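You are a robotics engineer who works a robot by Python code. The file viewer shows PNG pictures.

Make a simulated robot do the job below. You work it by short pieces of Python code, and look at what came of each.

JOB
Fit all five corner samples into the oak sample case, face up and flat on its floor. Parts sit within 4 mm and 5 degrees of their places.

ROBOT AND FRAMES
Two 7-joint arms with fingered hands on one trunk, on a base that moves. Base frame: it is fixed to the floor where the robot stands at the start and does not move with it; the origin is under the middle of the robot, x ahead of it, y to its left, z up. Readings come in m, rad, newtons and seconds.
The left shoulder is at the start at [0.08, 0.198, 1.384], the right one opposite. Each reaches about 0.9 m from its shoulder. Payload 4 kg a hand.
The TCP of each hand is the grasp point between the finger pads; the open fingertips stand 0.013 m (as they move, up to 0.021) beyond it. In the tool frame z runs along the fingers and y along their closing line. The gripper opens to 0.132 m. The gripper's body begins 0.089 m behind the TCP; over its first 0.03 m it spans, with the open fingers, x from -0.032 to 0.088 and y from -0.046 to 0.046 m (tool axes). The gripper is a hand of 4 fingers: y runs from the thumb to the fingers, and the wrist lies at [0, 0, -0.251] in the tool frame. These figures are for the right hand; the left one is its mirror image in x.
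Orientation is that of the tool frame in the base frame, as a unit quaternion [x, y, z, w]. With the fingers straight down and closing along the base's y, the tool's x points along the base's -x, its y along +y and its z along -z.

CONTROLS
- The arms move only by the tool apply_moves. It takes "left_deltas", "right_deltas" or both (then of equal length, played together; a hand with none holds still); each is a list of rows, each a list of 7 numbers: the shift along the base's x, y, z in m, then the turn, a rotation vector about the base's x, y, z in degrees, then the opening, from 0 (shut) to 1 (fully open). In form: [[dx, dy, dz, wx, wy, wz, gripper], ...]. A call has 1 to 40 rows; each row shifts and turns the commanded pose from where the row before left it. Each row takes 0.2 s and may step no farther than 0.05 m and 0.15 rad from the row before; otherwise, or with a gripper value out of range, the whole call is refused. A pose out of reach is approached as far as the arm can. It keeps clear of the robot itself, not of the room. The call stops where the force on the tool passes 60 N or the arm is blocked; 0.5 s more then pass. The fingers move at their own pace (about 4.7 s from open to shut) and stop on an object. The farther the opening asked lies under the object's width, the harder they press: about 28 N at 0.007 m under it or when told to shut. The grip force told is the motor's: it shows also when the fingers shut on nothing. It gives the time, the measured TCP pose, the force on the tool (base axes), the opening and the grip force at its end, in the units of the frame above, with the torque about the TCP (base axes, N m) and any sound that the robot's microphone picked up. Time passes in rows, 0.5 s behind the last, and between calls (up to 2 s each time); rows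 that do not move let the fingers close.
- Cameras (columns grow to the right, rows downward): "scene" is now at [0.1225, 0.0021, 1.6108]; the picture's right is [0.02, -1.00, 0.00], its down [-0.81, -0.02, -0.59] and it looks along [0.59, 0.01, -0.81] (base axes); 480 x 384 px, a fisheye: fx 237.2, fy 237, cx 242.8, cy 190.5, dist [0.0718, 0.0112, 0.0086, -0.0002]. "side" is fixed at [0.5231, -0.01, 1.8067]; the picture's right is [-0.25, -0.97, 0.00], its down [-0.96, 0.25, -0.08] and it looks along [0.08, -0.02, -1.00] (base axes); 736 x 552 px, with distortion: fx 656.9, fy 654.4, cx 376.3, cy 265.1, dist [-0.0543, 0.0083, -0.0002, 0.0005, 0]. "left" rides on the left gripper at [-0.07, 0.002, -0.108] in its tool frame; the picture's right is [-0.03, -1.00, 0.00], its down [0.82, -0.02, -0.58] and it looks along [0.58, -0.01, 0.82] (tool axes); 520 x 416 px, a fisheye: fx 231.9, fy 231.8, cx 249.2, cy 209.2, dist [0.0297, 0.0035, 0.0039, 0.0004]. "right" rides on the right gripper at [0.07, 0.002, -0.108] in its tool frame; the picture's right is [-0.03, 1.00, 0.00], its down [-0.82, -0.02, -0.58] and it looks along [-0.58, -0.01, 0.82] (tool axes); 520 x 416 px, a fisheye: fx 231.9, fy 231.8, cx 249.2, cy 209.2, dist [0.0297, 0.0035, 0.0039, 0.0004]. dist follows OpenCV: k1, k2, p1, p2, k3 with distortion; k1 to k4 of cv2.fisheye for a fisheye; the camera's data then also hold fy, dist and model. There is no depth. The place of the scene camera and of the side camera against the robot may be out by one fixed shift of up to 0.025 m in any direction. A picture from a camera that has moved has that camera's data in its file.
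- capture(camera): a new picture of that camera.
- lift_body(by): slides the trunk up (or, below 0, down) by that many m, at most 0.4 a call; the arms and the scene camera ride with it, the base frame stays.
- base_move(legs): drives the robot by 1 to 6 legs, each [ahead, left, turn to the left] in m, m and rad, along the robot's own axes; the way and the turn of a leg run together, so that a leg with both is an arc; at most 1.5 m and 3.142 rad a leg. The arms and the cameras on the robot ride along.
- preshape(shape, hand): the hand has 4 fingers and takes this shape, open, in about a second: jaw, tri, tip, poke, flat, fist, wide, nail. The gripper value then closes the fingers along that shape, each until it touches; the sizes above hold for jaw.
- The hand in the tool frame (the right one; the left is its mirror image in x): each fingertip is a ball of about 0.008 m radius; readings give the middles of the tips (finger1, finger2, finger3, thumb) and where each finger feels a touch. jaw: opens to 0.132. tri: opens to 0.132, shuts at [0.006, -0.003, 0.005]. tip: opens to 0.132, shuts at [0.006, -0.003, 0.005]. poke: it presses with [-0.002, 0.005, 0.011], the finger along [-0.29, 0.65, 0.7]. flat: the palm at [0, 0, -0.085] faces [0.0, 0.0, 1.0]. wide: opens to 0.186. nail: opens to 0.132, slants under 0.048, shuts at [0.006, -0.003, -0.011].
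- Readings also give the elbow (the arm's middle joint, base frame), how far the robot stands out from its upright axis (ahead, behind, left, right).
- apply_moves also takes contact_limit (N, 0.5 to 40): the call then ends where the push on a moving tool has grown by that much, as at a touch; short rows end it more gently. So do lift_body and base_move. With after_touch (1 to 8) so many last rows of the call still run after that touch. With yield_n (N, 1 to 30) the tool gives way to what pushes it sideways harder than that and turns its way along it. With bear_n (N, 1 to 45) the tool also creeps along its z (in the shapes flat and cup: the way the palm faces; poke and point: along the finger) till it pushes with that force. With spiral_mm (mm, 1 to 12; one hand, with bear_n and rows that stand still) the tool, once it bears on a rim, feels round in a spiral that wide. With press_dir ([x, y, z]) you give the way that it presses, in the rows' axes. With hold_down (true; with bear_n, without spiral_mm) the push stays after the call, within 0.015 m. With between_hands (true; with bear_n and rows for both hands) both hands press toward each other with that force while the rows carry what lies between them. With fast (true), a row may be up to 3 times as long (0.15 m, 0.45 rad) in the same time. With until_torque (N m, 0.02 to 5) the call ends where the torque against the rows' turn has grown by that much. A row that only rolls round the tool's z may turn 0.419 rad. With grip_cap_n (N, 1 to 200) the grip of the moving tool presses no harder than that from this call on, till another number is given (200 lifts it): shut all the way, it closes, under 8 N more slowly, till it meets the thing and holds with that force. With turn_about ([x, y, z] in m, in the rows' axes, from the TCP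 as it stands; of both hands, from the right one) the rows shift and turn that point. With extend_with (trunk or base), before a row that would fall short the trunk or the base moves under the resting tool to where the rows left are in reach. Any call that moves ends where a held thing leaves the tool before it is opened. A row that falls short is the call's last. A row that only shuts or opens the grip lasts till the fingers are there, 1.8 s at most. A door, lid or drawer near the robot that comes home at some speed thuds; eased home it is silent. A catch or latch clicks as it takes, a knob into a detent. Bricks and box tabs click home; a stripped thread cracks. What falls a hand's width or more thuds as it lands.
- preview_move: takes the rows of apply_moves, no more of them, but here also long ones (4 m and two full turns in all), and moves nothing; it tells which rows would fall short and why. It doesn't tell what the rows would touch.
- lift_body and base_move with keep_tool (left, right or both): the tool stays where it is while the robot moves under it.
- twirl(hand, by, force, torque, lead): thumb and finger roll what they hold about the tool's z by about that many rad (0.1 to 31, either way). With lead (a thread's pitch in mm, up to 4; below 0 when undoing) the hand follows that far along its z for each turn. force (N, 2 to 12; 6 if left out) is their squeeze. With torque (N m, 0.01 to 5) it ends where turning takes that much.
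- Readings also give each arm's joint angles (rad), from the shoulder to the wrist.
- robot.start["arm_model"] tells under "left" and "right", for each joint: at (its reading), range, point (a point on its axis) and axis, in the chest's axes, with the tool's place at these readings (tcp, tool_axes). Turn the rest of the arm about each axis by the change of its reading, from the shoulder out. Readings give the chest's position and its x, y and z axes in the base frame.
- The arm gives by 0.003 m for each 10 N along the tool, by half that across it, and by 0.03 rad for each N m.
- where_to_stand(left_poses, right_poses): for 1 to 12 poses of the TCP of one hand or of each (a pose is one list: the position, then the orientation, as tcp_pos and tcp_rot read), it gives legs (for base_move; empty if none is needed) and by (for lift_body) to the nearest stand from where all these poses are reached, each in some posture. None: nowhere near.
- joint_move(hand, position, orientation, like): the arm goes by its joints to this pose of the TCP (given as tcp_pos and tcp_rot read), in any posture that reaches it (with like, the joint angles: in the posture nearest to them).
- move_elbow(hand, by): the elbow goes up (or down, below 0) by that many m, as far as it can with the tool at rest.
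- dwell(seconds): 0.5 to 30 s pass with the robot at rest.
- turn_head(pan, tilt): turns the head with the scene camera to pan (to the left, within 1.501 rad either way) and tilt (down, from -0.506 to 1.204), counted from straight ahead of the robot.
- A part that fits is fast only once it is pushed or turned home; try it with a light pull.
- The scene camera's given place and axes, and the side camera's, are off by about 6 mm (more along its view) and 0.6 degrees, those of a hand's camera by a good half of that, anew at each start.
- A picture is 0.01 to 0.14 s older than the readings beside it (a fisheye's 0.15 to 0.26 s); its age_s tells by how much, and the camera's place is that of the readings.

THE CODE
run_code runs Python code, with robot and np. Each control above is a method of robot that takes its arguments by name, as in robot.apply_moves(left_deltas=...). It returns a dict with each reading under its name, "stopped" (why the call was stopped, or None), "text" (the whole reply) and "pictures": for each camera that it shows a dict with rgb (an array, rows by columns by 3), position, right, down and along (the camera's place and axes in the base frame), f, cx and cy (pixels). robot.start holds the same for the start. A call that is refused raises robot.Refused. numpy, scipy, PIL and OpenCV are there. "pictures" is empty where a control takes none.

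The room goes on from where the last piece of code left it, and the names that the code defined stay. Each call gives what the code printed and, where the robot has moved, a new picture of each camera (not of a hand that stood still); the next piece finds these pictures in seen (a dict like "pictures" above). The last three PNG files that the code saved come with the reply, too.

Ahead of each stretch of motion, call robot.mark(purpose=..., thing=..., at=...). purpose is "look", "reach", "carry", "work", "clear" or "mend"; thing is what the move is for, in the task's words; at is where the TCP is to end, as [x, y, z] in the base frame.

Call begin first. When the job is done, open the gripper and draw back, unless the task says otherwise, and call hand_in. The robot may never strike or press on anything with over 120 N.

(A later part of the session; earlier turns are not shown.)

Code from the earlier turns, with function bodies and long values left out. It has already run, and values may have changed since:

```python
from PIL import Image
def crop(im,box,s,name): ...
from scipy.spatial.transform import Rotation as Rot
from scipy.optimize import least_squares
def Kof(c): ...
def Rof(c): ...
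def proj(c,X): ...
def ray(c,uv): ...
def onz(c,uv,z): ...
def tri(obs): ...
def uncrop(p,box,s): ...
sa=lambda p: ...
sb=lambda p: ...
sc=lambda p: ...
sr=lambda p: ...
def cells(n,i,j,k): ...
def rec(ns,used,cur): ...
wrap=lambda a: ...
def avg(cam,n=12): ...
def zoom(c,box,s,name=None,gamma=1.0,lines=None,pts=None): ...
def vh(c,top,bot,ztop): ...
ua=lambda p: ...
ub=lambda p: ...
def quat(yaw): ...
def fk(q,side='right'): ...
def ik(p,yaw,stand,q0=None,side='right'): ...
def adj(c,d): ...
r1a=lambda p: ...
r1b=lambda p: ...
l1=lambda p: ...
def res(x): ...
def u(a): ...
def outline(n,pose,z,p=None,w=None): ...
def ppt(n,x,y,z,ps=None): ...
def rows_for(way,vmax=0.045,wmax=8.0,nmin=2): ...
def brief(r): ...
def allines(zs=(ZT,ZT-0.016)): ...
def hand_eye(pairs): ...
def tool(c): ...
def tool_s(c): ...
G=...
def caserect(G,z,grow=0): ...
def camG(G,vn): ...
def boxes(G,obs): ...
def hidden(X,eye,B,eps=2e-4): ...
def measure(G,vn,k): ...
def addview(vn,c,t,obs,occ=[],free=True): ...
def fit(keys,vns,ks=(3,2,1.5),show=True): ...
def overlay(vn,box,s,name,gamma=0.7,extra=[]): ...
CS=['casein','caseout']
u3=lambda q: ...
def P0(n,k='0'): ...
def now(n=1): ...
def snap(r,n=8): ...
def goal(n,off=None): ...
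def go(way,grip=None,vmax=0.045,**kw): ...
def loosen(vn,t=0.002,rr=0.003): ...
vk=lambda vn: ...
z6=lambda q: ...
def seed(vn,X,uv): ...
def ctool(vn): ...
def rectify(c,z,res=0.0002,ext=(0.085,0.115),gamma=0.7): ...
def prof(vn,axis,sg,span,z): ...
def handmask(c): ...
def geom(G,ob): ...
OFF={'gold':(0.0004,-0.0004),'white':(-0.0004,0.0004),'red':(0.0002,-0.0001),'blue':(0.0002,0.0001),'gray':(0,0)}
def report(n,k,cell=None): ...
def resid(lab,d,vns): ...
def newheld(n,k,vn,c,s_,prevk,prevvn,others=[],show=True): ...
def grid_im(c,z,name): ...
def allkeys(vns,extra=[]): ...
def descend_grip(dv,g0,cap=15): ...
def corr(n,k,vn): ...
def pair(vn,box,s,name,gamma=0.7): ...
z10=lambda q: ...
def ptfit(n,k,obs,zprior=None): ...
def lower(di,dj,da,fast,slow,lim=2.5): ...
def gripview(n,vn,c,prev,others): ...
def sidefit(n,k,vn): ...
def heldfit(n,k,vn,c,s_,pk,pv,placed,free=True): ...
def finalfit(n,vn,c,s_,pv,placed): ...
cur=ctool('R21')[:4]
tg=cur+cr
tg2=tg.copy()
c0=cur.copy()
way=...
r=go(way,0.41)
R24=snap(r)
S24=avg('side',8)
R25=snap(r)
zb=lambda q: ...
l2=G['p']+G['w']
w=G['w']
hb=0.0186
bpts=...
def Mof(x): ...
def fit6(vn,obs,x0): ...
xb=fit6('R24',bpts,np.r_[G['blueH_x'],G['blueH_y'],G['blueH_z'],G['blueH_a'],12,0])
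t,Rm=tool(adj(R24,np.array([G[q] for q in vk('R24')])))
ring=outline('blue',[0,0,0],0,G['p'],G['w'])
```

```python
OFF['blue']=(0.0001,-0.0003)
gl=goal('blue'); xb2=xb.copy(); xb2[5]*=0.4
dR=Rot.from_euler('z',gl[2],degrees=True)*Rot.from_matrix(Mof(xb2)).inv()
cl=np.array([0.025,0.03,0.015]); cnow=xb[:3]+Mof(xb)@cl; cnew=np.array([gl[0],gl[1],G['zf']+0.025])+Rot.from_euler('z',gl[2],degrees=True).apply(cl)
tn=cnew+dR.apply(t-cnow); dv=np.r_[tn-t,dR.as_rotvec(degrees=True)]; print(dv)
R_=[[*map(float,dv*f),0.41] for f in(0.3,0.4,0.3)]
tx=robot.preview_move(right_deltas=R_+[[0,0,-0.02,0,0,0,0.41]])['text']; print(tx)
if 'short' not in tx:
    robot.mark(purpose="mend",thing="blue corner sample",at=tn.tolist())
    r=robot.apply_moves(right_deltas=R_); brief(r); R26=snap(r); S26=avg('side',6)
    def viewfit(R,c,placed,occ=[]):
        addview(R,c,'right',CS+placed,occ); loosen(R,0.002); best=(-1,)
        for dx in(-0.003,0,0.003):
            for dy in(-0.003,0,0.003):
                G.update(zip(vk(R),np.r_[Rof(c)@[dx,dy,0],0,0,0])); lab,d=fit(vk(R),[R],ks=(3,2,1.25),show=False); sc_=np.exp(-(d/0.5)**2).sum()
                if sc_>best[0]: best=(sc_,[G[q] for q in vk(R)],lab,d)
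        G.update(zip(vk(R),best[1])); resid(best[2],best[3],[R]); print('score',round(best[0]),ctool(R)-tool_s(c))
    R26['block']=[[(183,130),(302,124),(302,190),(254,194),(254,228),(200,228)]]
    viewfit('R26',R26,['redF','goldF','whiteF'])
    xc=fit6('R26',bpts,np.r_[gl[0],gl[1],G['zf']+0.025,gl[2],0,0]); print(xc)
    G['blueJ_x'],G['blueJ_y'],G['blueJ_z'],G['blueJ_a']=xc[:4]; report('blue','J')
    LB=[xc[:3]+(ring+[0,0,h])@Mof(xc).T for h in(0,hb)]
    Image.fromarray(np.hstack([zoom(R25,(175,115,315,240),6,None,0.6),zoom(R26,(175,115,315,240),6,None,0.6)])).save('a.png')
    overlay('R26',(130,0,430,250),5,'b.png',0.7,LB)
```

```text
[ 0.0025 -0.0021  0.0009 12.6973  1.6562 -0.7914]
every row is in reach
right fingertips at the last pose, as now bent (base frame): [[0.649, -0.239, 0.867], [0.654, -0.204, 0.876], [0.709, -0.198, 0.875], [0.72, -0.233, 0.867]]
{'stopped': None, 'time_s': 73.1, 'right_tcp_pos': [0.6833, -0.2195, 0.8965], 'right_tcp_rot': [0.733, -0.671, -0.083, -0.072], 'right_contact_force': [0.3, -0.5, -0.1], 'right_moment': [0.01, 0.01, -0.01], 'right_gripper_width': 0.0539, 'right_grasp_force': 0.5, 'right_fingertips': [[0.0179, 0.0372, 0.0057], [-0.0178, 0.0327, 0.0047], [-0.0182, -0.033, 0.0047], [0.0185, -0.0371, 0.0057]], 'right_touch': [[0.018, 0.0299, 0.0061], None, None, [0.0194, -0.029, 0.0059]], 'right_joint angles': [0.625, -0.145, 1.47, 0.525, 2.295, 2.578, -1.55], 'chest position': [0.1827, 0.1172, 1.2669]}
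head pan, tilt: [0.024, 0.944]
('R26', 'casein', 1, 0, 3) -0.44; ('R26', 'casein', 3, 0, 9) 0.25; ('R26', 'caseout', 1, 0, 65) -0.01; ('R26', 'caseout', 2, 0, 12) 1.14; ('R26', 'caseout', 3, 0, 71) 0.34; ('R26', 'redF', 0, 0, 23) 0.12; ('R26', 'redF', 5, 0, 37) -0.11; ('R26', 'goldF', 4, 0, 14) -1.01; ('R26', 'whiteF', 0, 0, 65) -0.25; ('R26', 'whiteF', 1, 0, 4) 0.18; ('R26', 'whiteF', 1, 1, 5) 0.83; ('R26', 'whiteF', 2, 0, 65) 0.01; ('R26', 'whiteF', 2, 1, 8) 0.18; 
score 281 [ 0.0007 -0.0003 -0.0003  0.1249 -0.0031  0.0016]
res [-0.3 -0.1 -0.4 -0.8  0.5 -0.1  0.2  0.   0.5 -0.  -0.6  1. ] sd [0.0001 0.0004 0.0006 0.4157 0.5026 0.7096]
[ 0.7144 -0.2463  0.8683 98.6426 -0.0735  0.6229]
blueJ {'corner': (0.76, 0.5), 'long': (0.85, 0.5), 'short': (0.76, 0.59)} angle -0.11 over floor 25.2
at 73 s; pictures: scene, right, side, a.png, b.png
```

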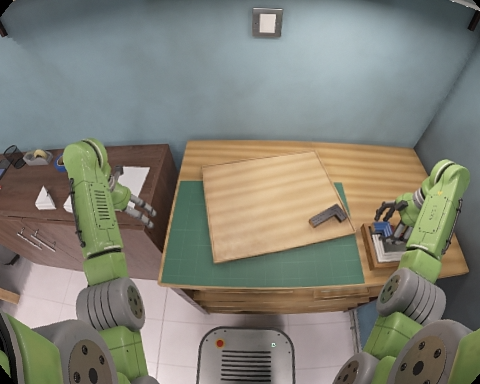

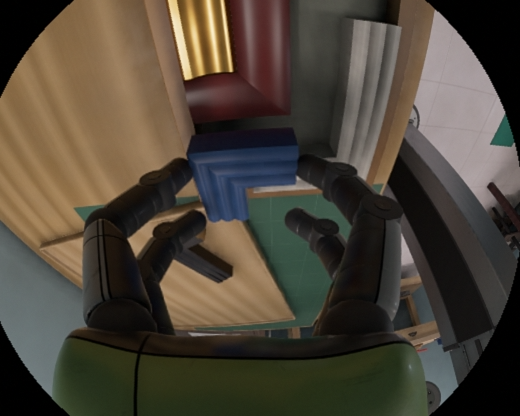

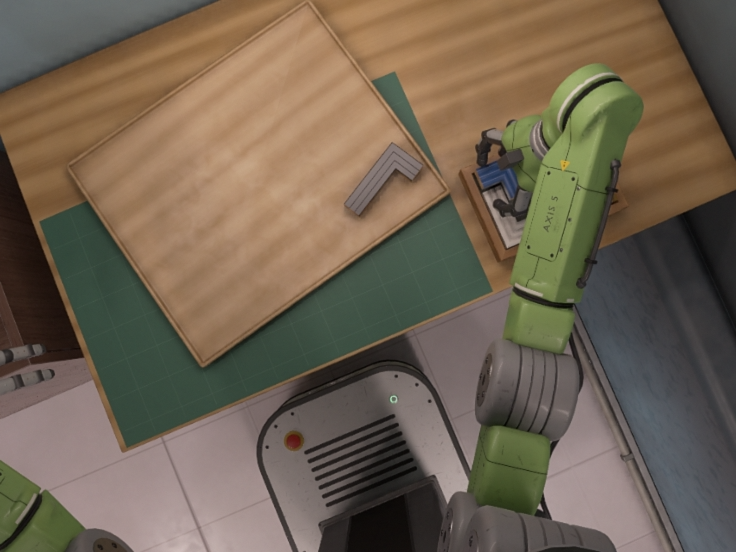

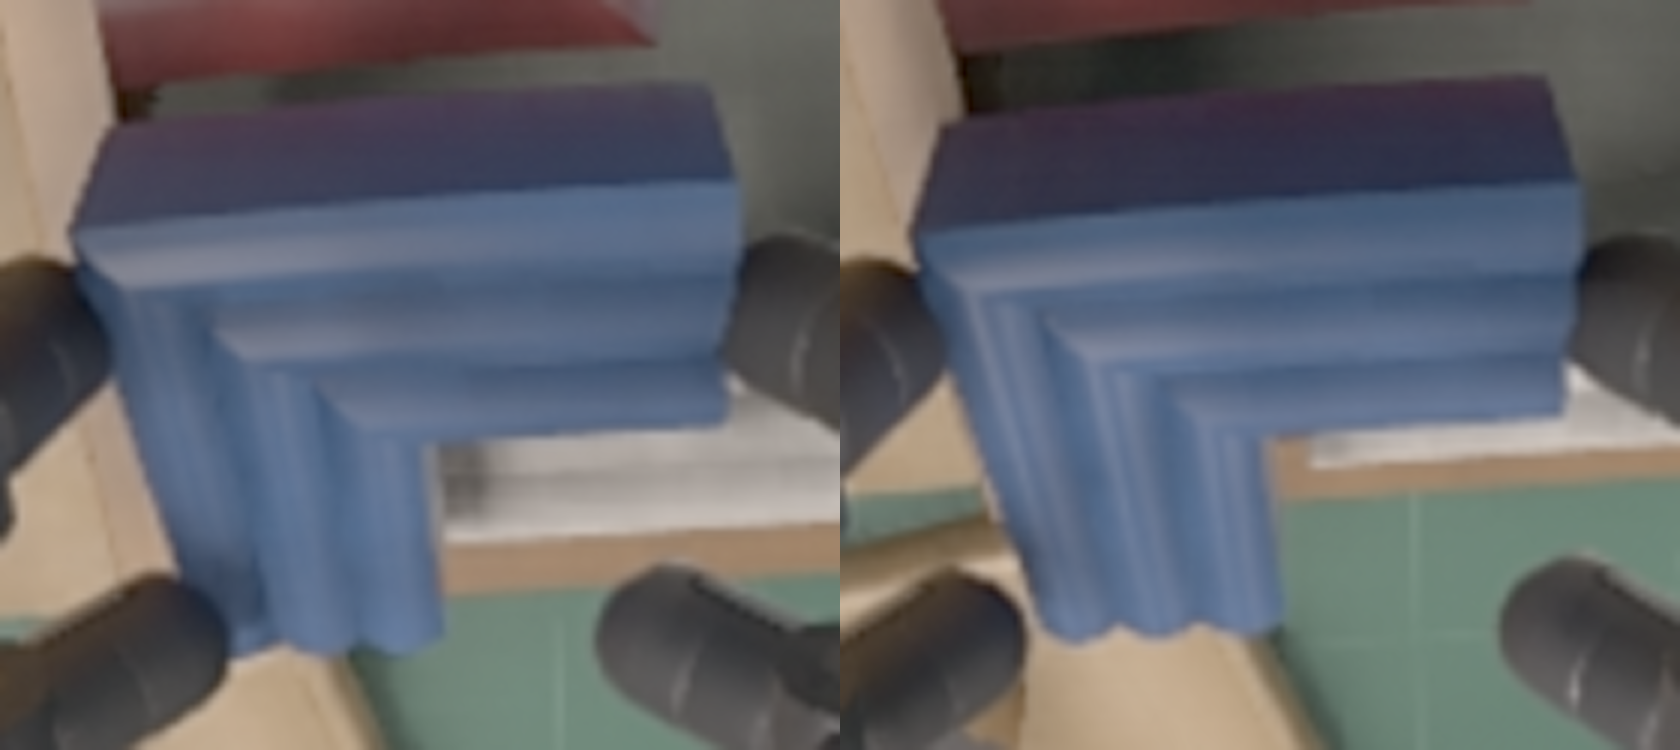

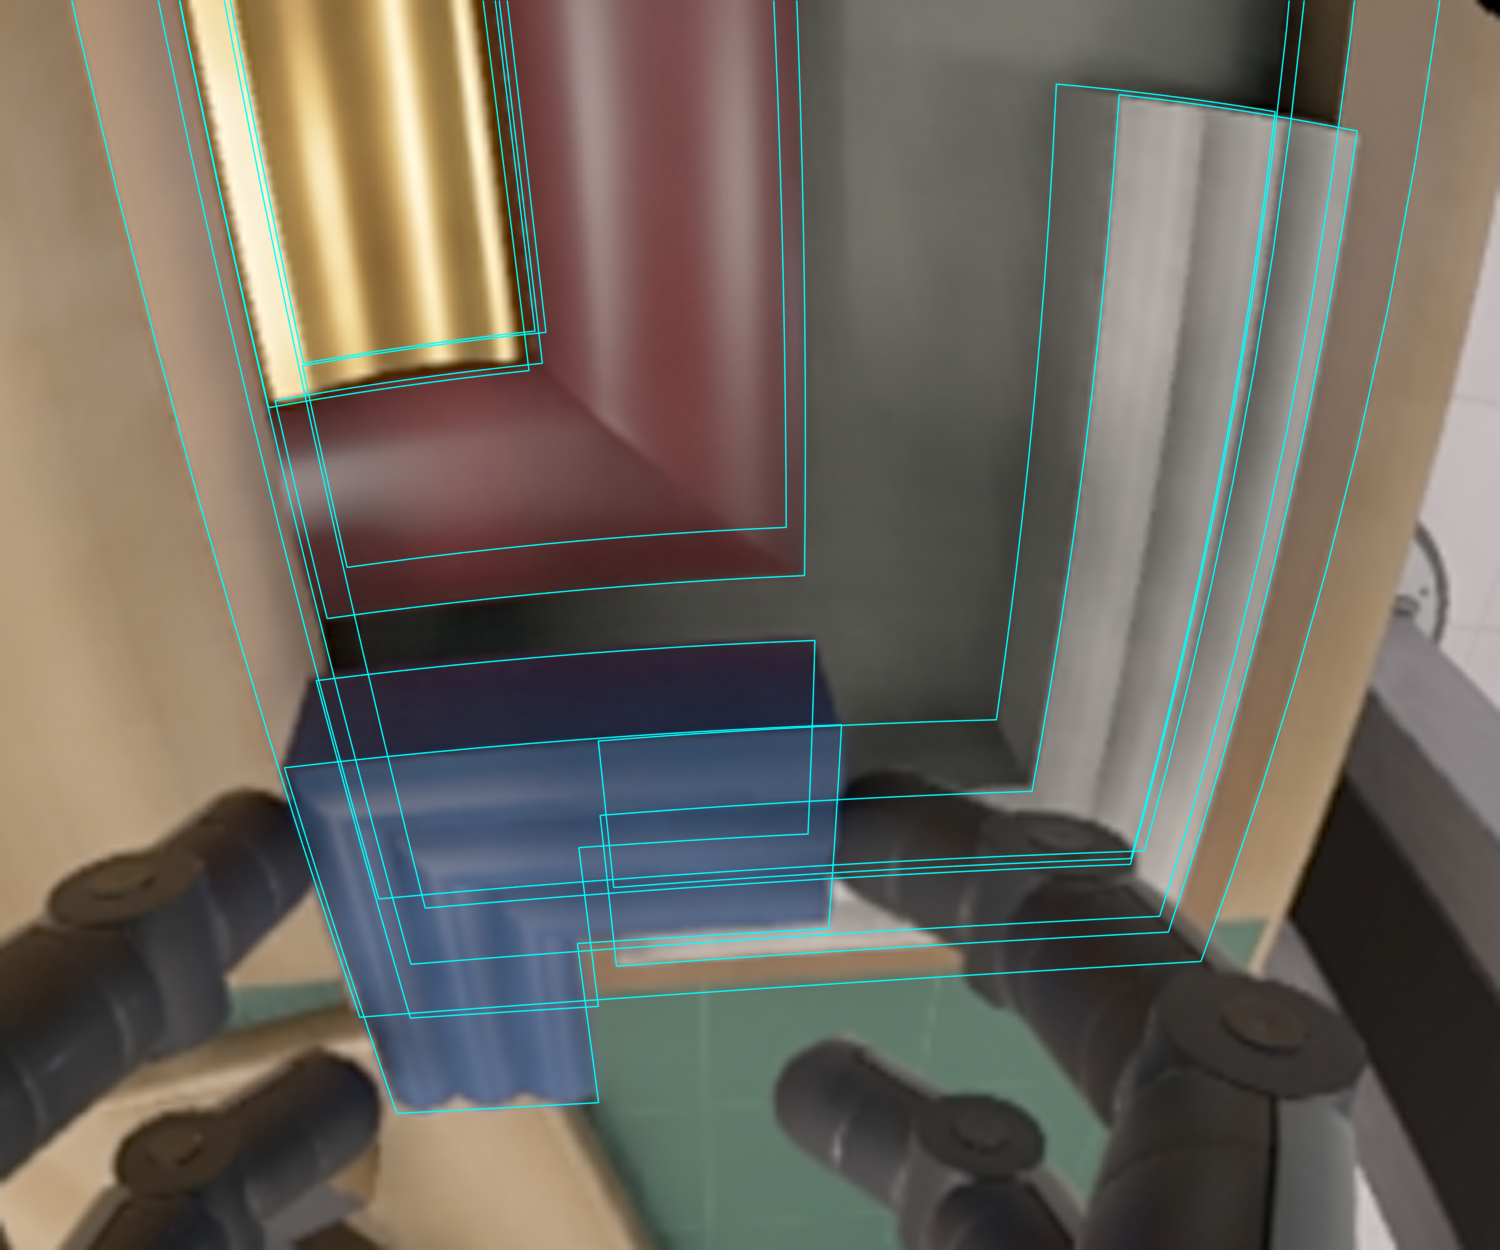

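```python
t,Rm=tool(adj(R26,np.array([G[q] for q in vk('R26')]))); piv=Rm@[0.018,0,0.005]
dR=Rot.from_rotvec(2.5*u(G['ca']),degrees=True); dt=piv-dR.apply(piv)-0.0005*u(G['ca'])-0.0005*u(G['ca']+90)
robot.mark(purpose="carry",thing="blue corner sample",at=(t+dt-[0,0,0.023]).tolist())
gq=0.39
R_=[[*map(float,dt/2-[0,0,0.001]),*map(float,dR.as_rotvec(degrees=True)/2),gq]]*2+[[0,0,-0.0035,0,0,0,gq]]*2
r=robot.apply_moves(right_deltas=R_,contact_limit=3); brief(r); R27=snap(r); S27=avg('side',6)
R27['block']=R26['block']; viewfit('R27',R27,['redF','goldF','whiteF'])
xc=fit6('R27',bpts,np.r_[gl[0],gl[1],G['zf']+0.015,gl[2],0,0]); print(xc)
LB=[xc[:3]+(ring+[0,0,h])@Mof(xc).T for h in(0,hb)]
zoom(R27,(175,115,315,240),10,'a.png',0.6)
overlay('R27',(130,0,430,250),4,'b.png',0.7,LB); zoom(S27,(455,130,565,240),7,'c.png',0.7)
```

```text
{'stopped': None, 'time_s': 74.4, 'right_tcp_pos': [0.6823, -0.2205, 0.8888], 'right_tcp_rot': [0.733, -0.668, -0.1, -0.084], 'right_contact_force': [0.4, -0.3, -0.2], 'right_moment': [-0.01, 0.02, -0.01], 'right_gripper_width': 0.0517, 'right_grasp_force': 1.1, 'right_fingertips': [[0.0182, 0.036, 0.0065], [-0.0181, 0.0312, 0.0053], [-0.0176, -0.0312, 0.0048], [0.0182, -0.0346, 0.0053]], 'right_touch': [[0.0176, 0.0296, 0.0064], None, None, [0.0191, -0.0283, 0.005]], 'right_joint angles': [0.644, -0.113, 1.435, 0.499, 2.321, 2.581, -1.569], 'chest position': [0.1828, 0.1171, 1.2669]}
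head pan, tilt: [0.024, 0.944]
('R27', 'casein', 3, 0, 9) 0.25; ('R27', 'caseout', 1, 0, 63) -0.04; ('R27', 'caseout', 2, 0, 12) 1.13; ('R27', 'caseout', 3, 0, 76) 0.25; ('R27', 'redF', 0, 0, 9) 0.28; ('R27', 'redF', 5, 0, 42) -0.05; ('R27', 'goldF', 4, 0, 8) -1.05; ('R27', 'whiteF', 0, 0, 63) -0.38; ('R27', 'whiteF', 1, 0, 7) 0.19; ('R27', 'whiteF', 1, 1, 3) 1.14; ('R27', 'whiteF', 2, 0, 62) 0.06; ('R27', 'whiteF', 2, 1, 4) 0.38; ('R27', 'whiteF', 5, 0, 23) 0.16; 
score 288 [ 0.0002 -0.0012 -0.0002  0.0778 -0.0044  0.0026]
res [-0.3 -0.1 -0.4 -0.8  0.5 -0.1  0.2  0.   0.5 -0.  -0.6  1. ] sd [0.0001 0.0004 0.0006 0.4162 0.5025 0.6954]
[ 0.713  -0.2462  0.8595 98.8388 -2.4414  0.8957]
at 74 s; pictures: scene, right, side, a.png, b.png, c.png
```

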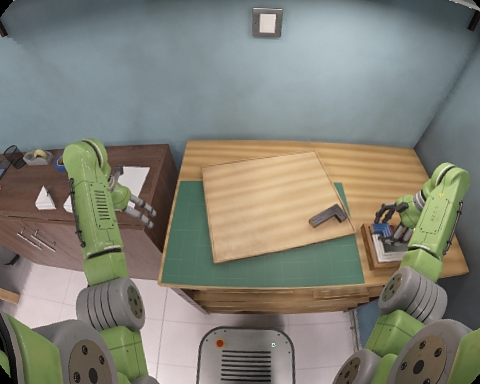

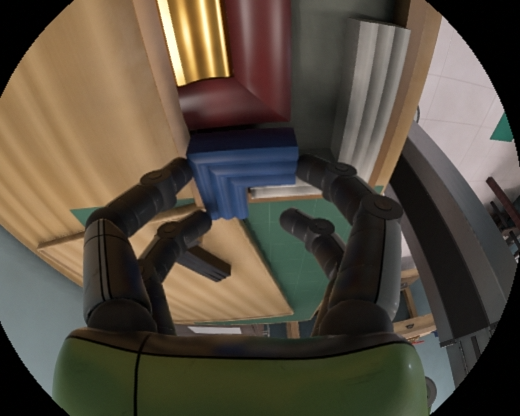

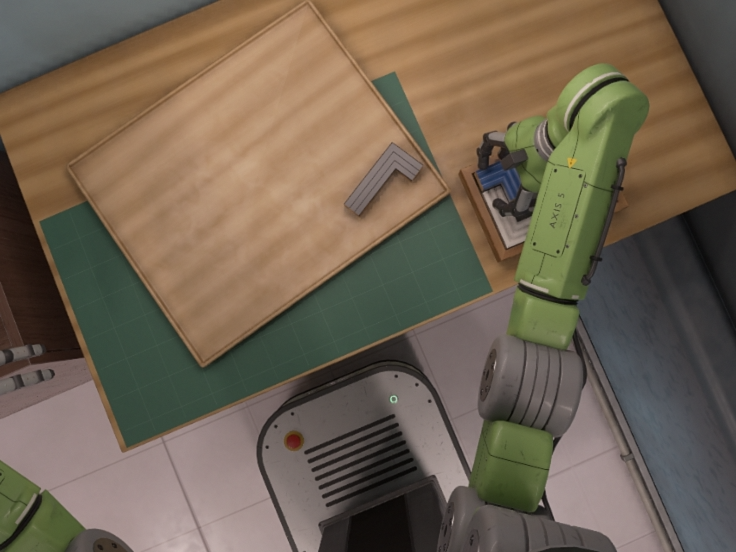

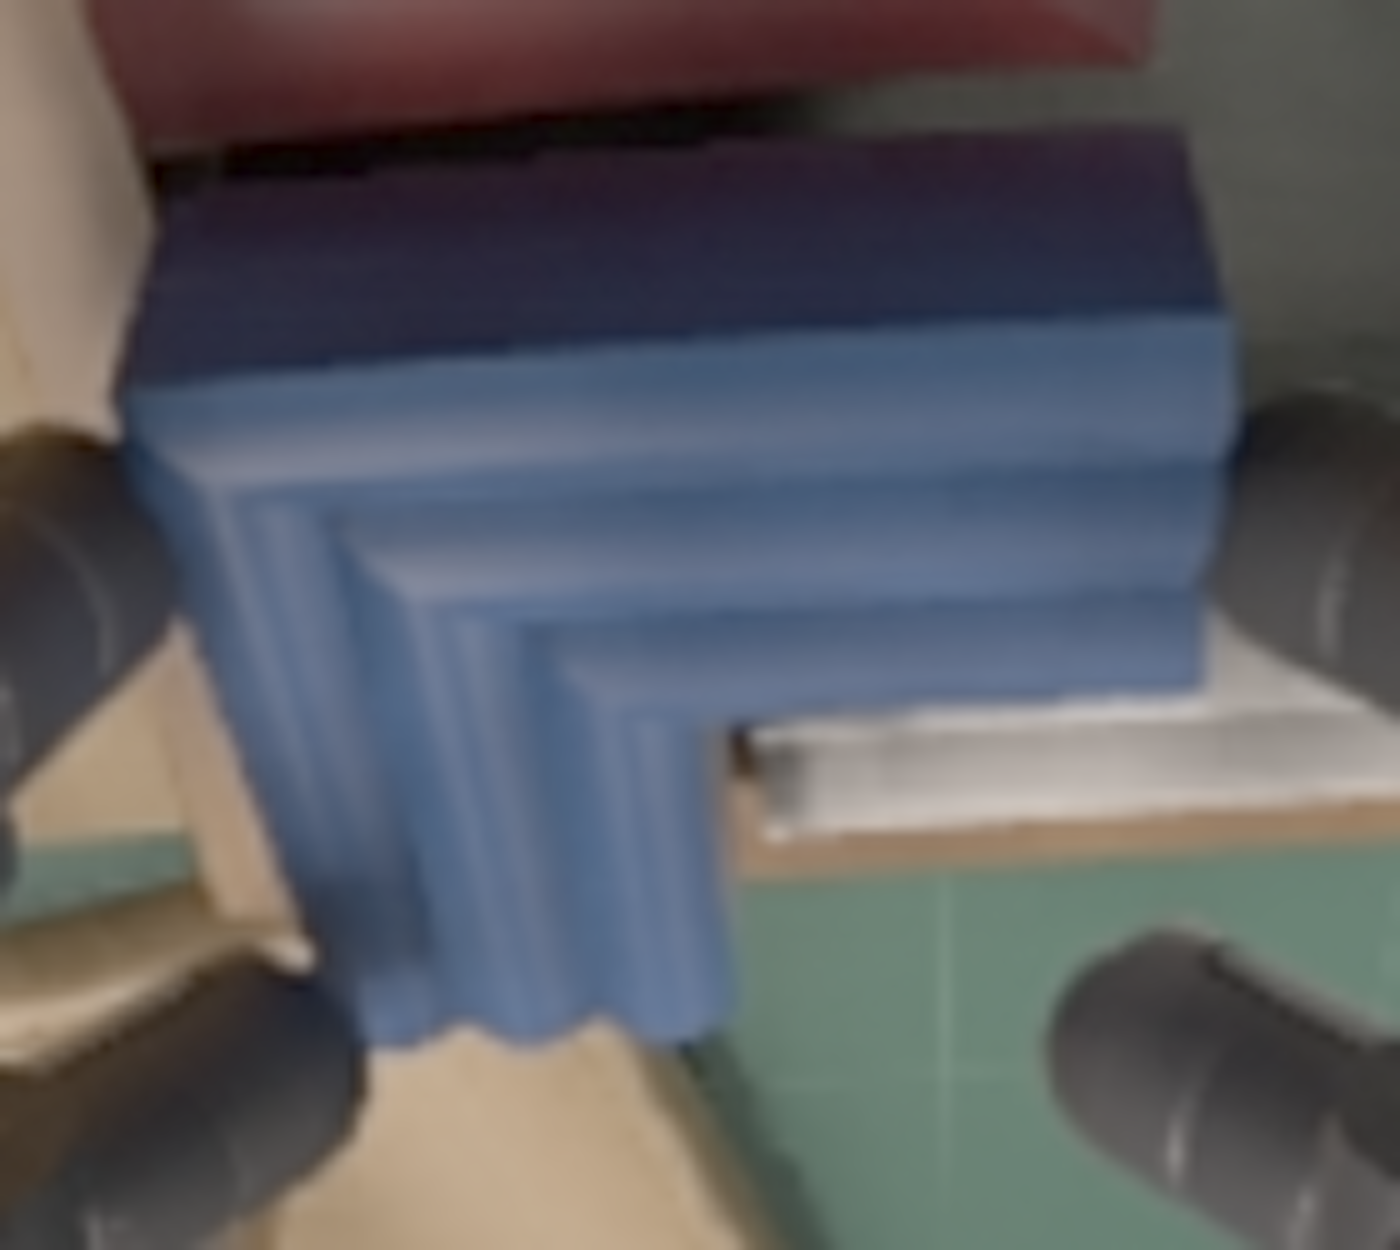

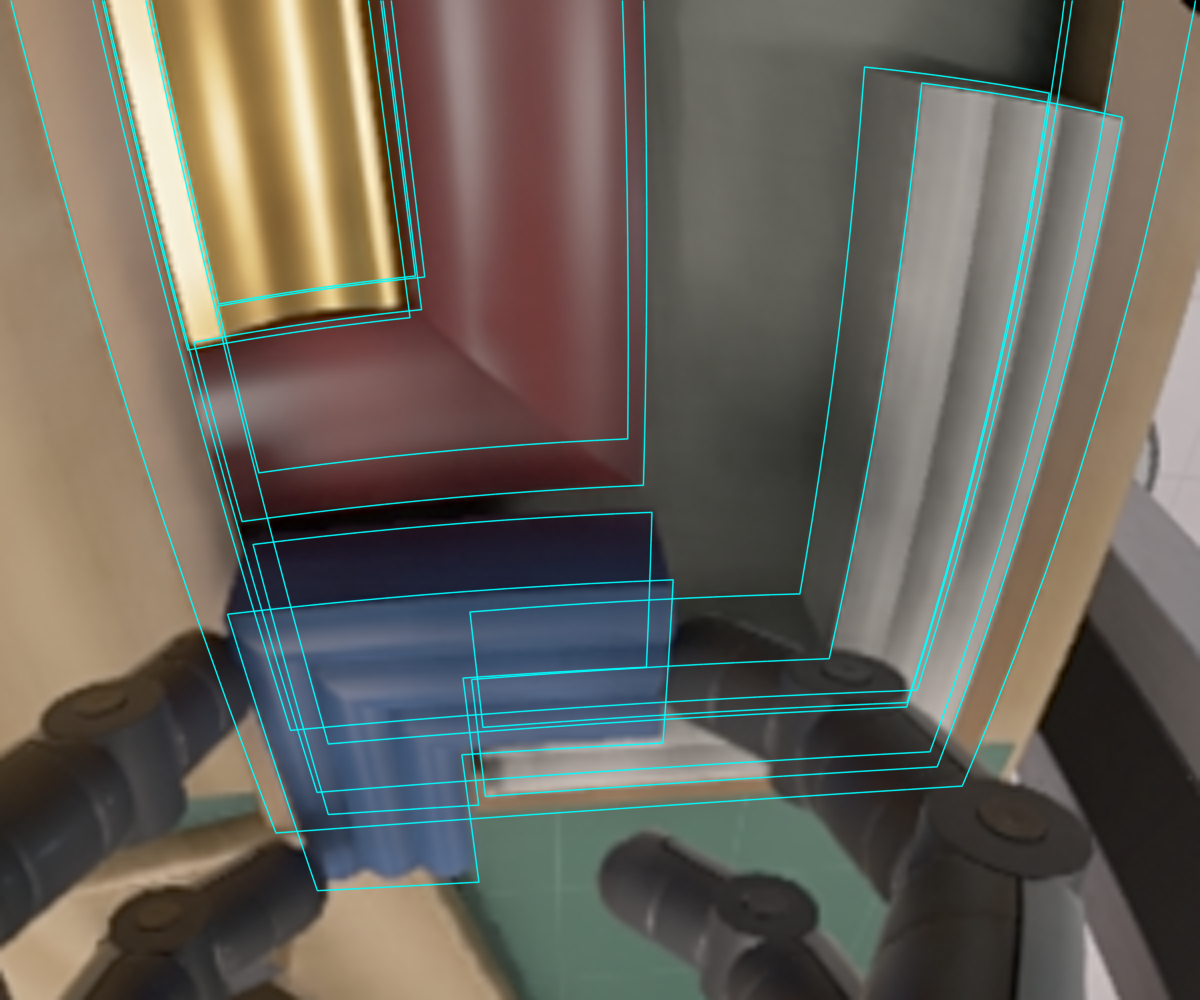

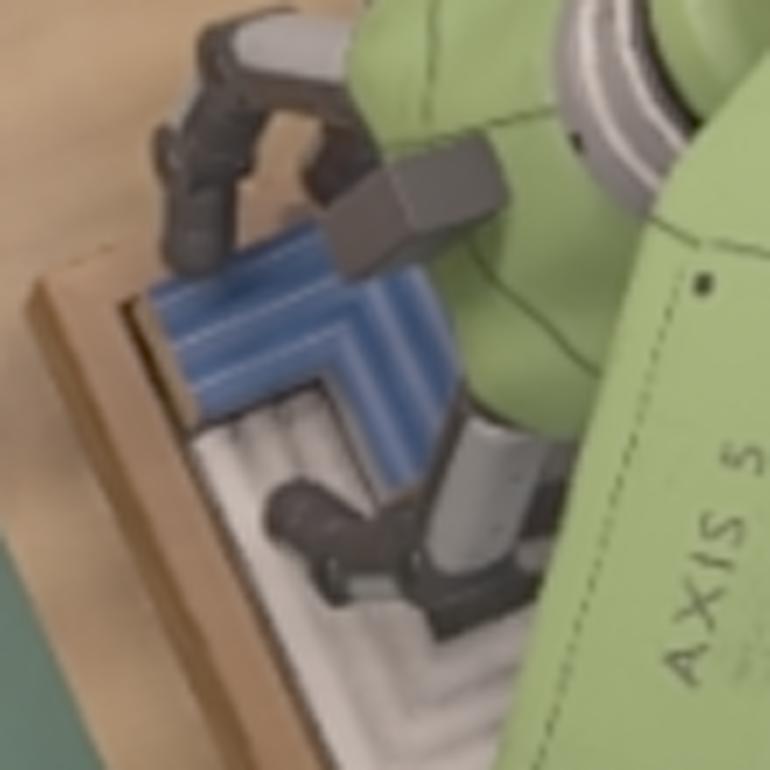

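```python
dd=0.0005*u(G['ca'])
R_=[[float(dd[0]),float(dd[1]),-0.003,0,0,0,gq]]+[[0,0,-0.003,0,0,0,gq]]*3+[[0,0,-0.00125,0,0,0,gq]]*2
r=robot.apply_moves(right_deltas=R_,contact_limit=3); brief(r); R28=snap(r); S28=avg('side',6)
zoom(R28,(150,90,340,250),7,'a.png',0.6); zoom(S28,(455,130,565,240),7,'c.png',0.7)
```

```text
{'stopped': None, 'time_s': 76.1, 'right_tcp_pos': [0.6836, -0.2206, 0.8748], 'right_tcp_rot': [0.733, -0.668, -0.1, -0.084], 'right_contact_force': [0.9, 0.6, 1.4], 'right_moment': [-0.02, -0.03, 0.01], 'right_gripper_width': 0.0523, 'right_grasp_force': 2.1, 'right_fingertips': [[0.0184, 0.0357, 0.0049], [-0.0181, 0.0312, 0.0053], [-0.0176, -0.0312, 0.0048], [0.0182, -0.0346, 0.0053]], 'right_touch': [[0.0182, 0.0302, 0.0051], [-0.0139, 0.0303, 0.0134], None, [0.0195, -0.032, 0.0075]], 'right_joint angles': [0.642, -0.108, 1.375, 0.532, 2.356, 2.536, -1.536], 'chest position': [0.1825, 0.1172, 1.2669]}
head pan, tilt: [0.024, 0.944]
at 76 s; pictures: scene, right, side, a.png, c.png
```

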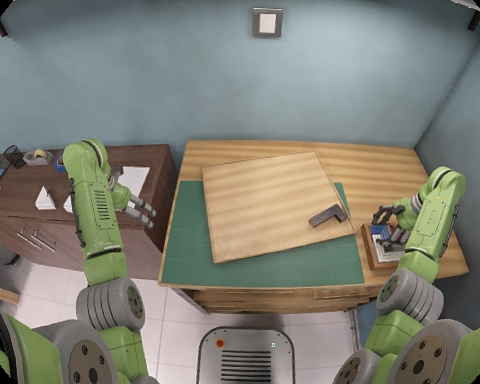

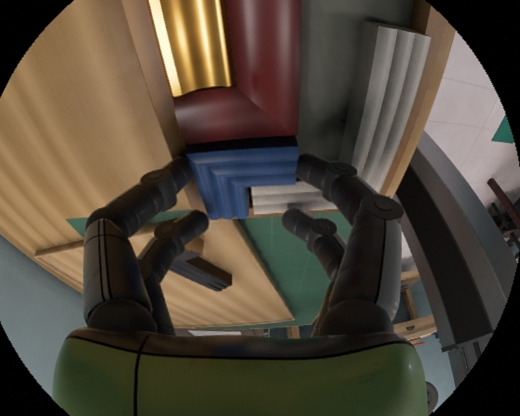

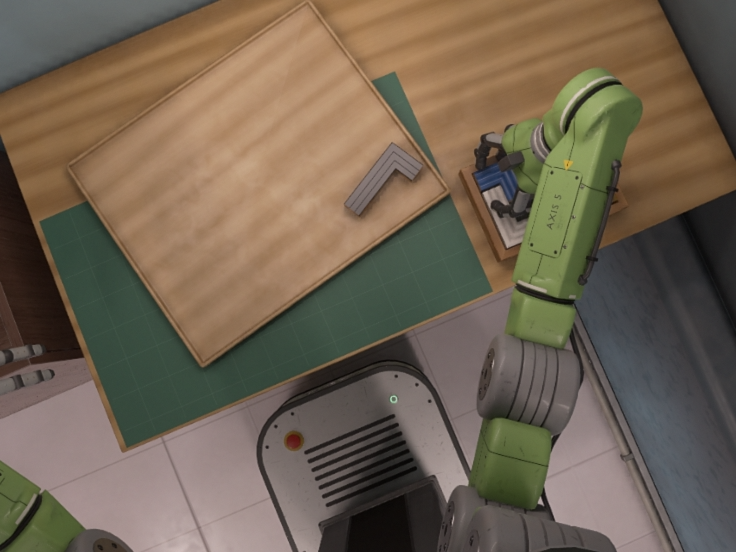

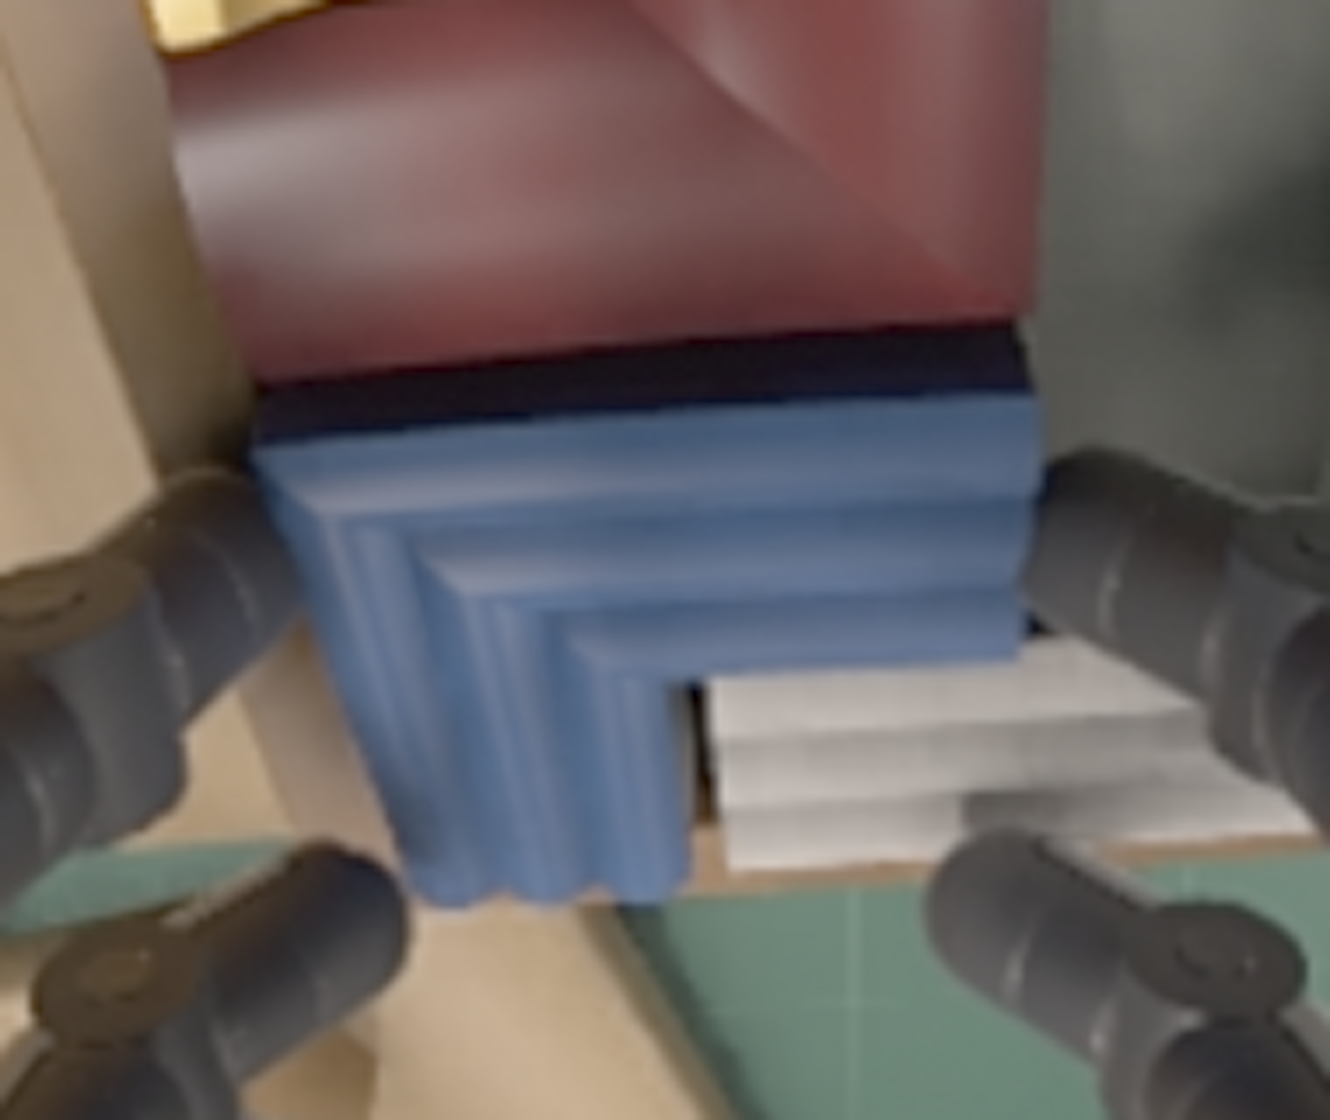

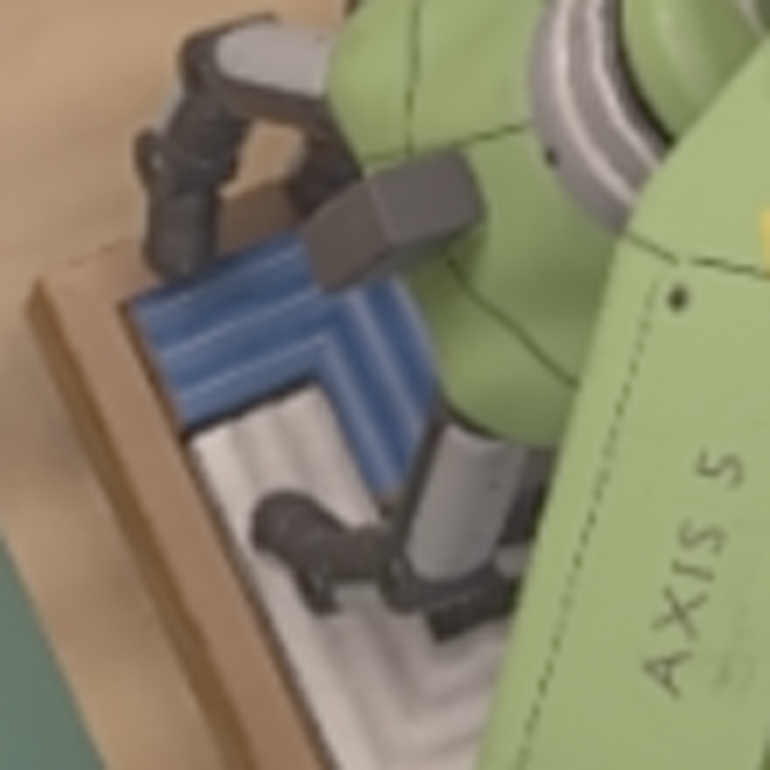

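```python
robot.mark(purpose="clear",thing="blue corner sample",at=(tool_s(R28)[:3]+[0,0,0.035]).tolist())
r=robot.apply_moves(right_deltas=[[0,0,0,0,0,0,0.5]]); brief(r); R29=snap(r); S29=avg('side',6)
finalfit('blue','29',R29,S29,'R27',['redF','goldF','whiteF'])
pair('R29',(150,90,340,250),4,'a.png'); pair('S29',(455,130,565,240),7,'c.png')
```

```text
{'stopped': None, 'time_s': 77.6, 'left_mean force': [0.07, 0.08, 0.1], 'right_tcp_pos': [0.6834, -0.2208, 0.8749], 'right_tcp_rot': [0.733, -0.668, -0.1, -0.083], 'right_contact_force': [0.5, 0.1, 0.8], 'right_mean force': [0.05, -0.07, 1.5], 'right_moment': [0.0, 0.07, -0.07], 'right_gripper_width': 0.0672, 'right_grasp_force': 0.0, 'right_fingertips': [[0.0175, 0.0411, 0.0046], [-0.0184, 0.0436, 0.0048], [-0.0183, -0.0402, 0.0046], [0.018, -0.0412, 0.006]], 'right_touch': [None, [-0.0139, 0.0442, 0.0153], None, None], 'right_joint angles': [0.644, -0.106, 1.375, 0.529, 2.354, 2.538, -1.538], 'chest position': [0.1826, 0.1174, 1.2669]}
head pan, tilt: [0.024, 0.944]
('R29', 'blueF', 1, 0, 18) 0.09; ('R29', 'blueF', 4, 0, 15) 0.02; ('R29', 'blueF', 5, 0, 57) -0.01; 
blueF {'corner': (0.98, -4.91), 'long': (1.35, -4.91), 'short': (0.98, -4.54)} angle -0.48 over floor 5.0
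side only: blueF {'corner': (-10.6, -13.13), 'long': (-11.46, -13.14), 'short': (-10.59, -13.99)} angle 1.1 over floor 0.0
at 78 s; pictures: scene, right, side, a.png, c.png
```

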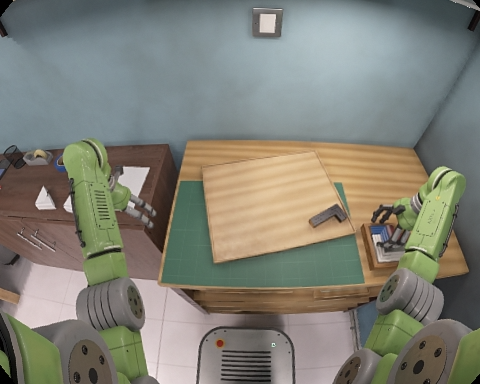

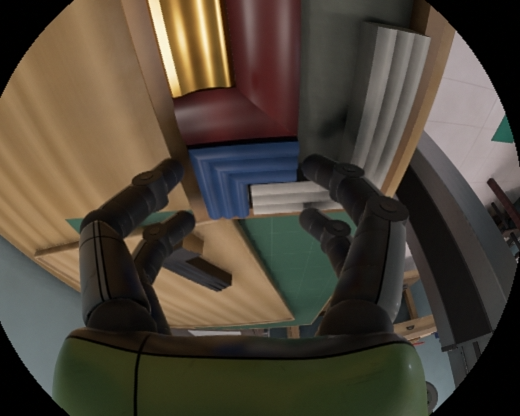

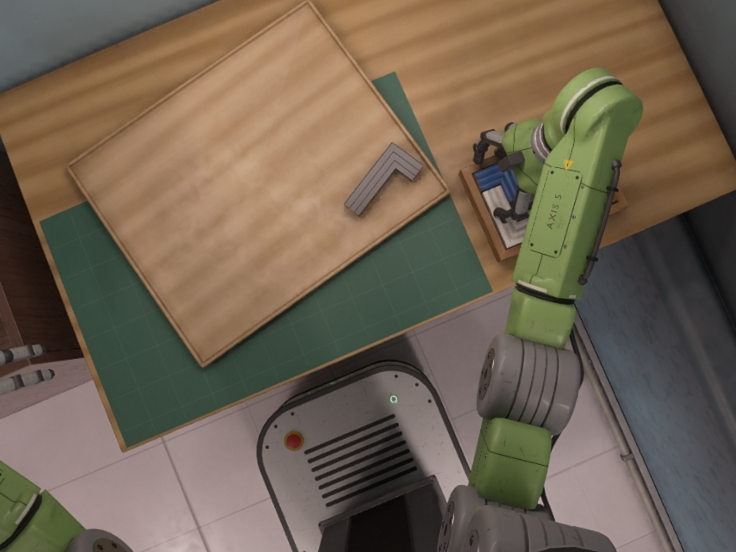

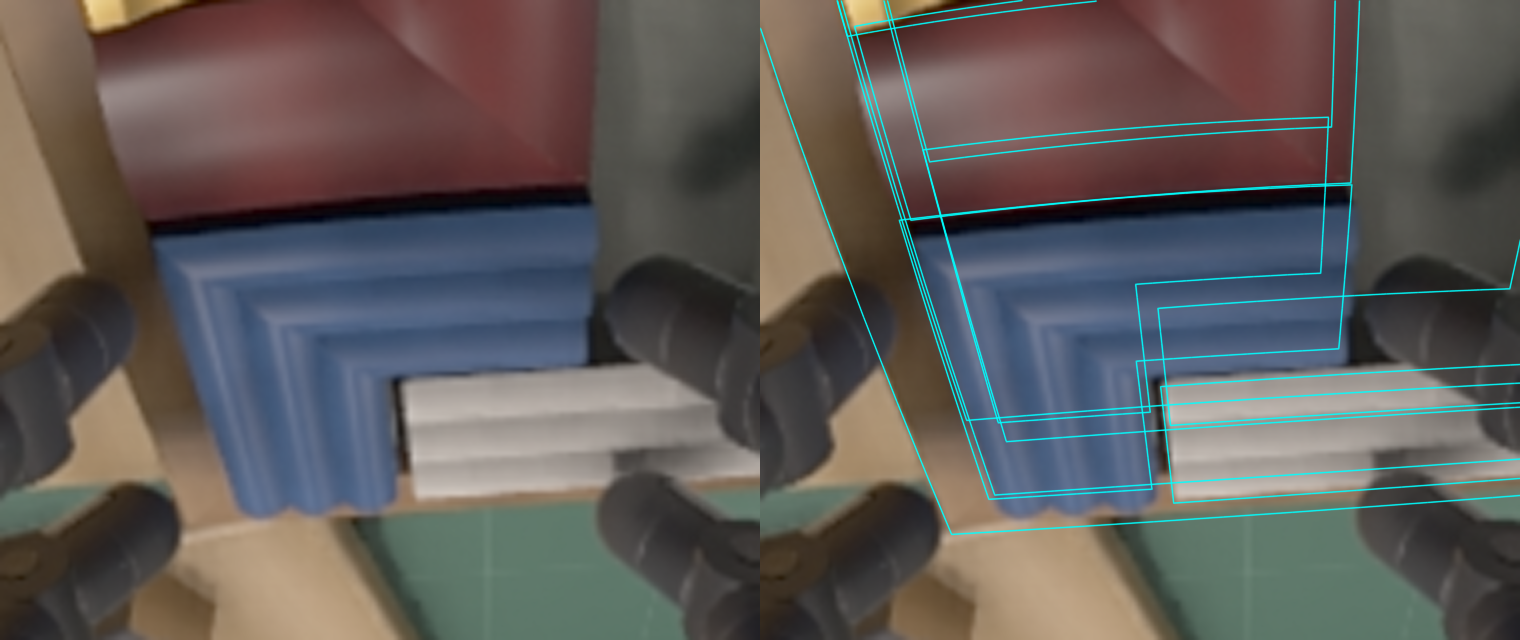

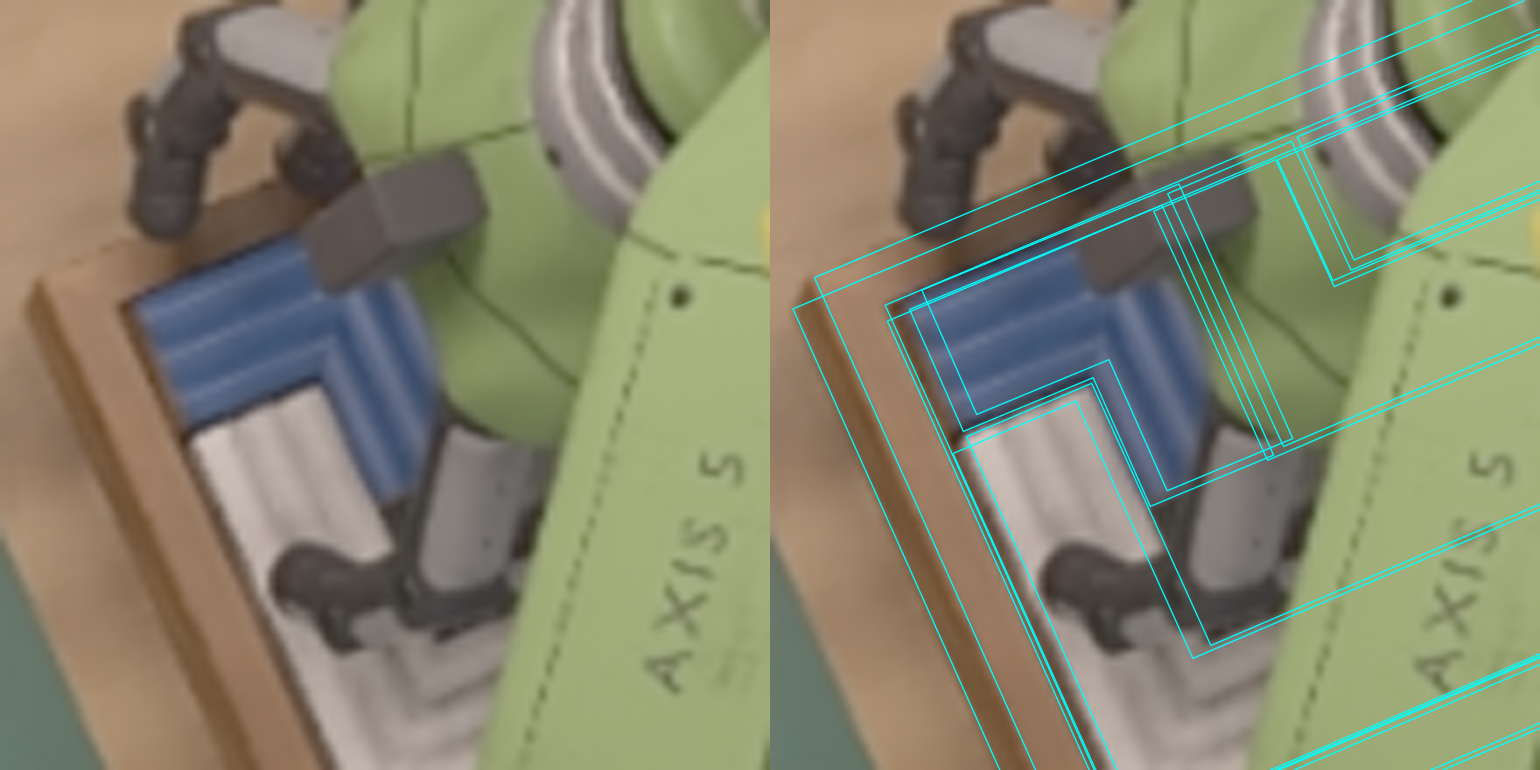

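```python
z29=lambda q:uncrop(q,(150,90),4)
b2=[((0,0,hb),z29((151,240))),((0,l2,hb),z29((596,205))),((l2,w,hb),z29((396,503))),((w,l2,hb),z29((587,360))),((l2,0,hb),z29((238,509)))]
xd=fit6('R29',b2,np.r_[gl[0],gl[1],G['zf'],gl[2],0,0]); print(xd,gl,(xd[:3]+ring@Mof(xd).T)[:,2]-G['zf'])
G['blueF_x'],G['blueF_y'],G['blueF_a']=goal('blue',(0,0))
pair('R29',(170,120,320,240),5,'a.png')
```

```text
res [-0.1 -0.1  0.4 -0.3  0.7 -0.7 -0.9  0.7 -0.1  0.4] sd [0.0002 0.0005 0.0007 0.3434 0.4859 0.6564]
[ 0.7141 -0.2488  0.8433 98.3582  0.0886 -0.3229] [np.float64(0.7139013731501421), np.float64(-0.24713202851667831), np.float64(98.75513782097744)] [ 0.0003  0.0002  0.      0.0001 -0.0001 -0.      0.0003]
at 78 s; pictures: a.png
```

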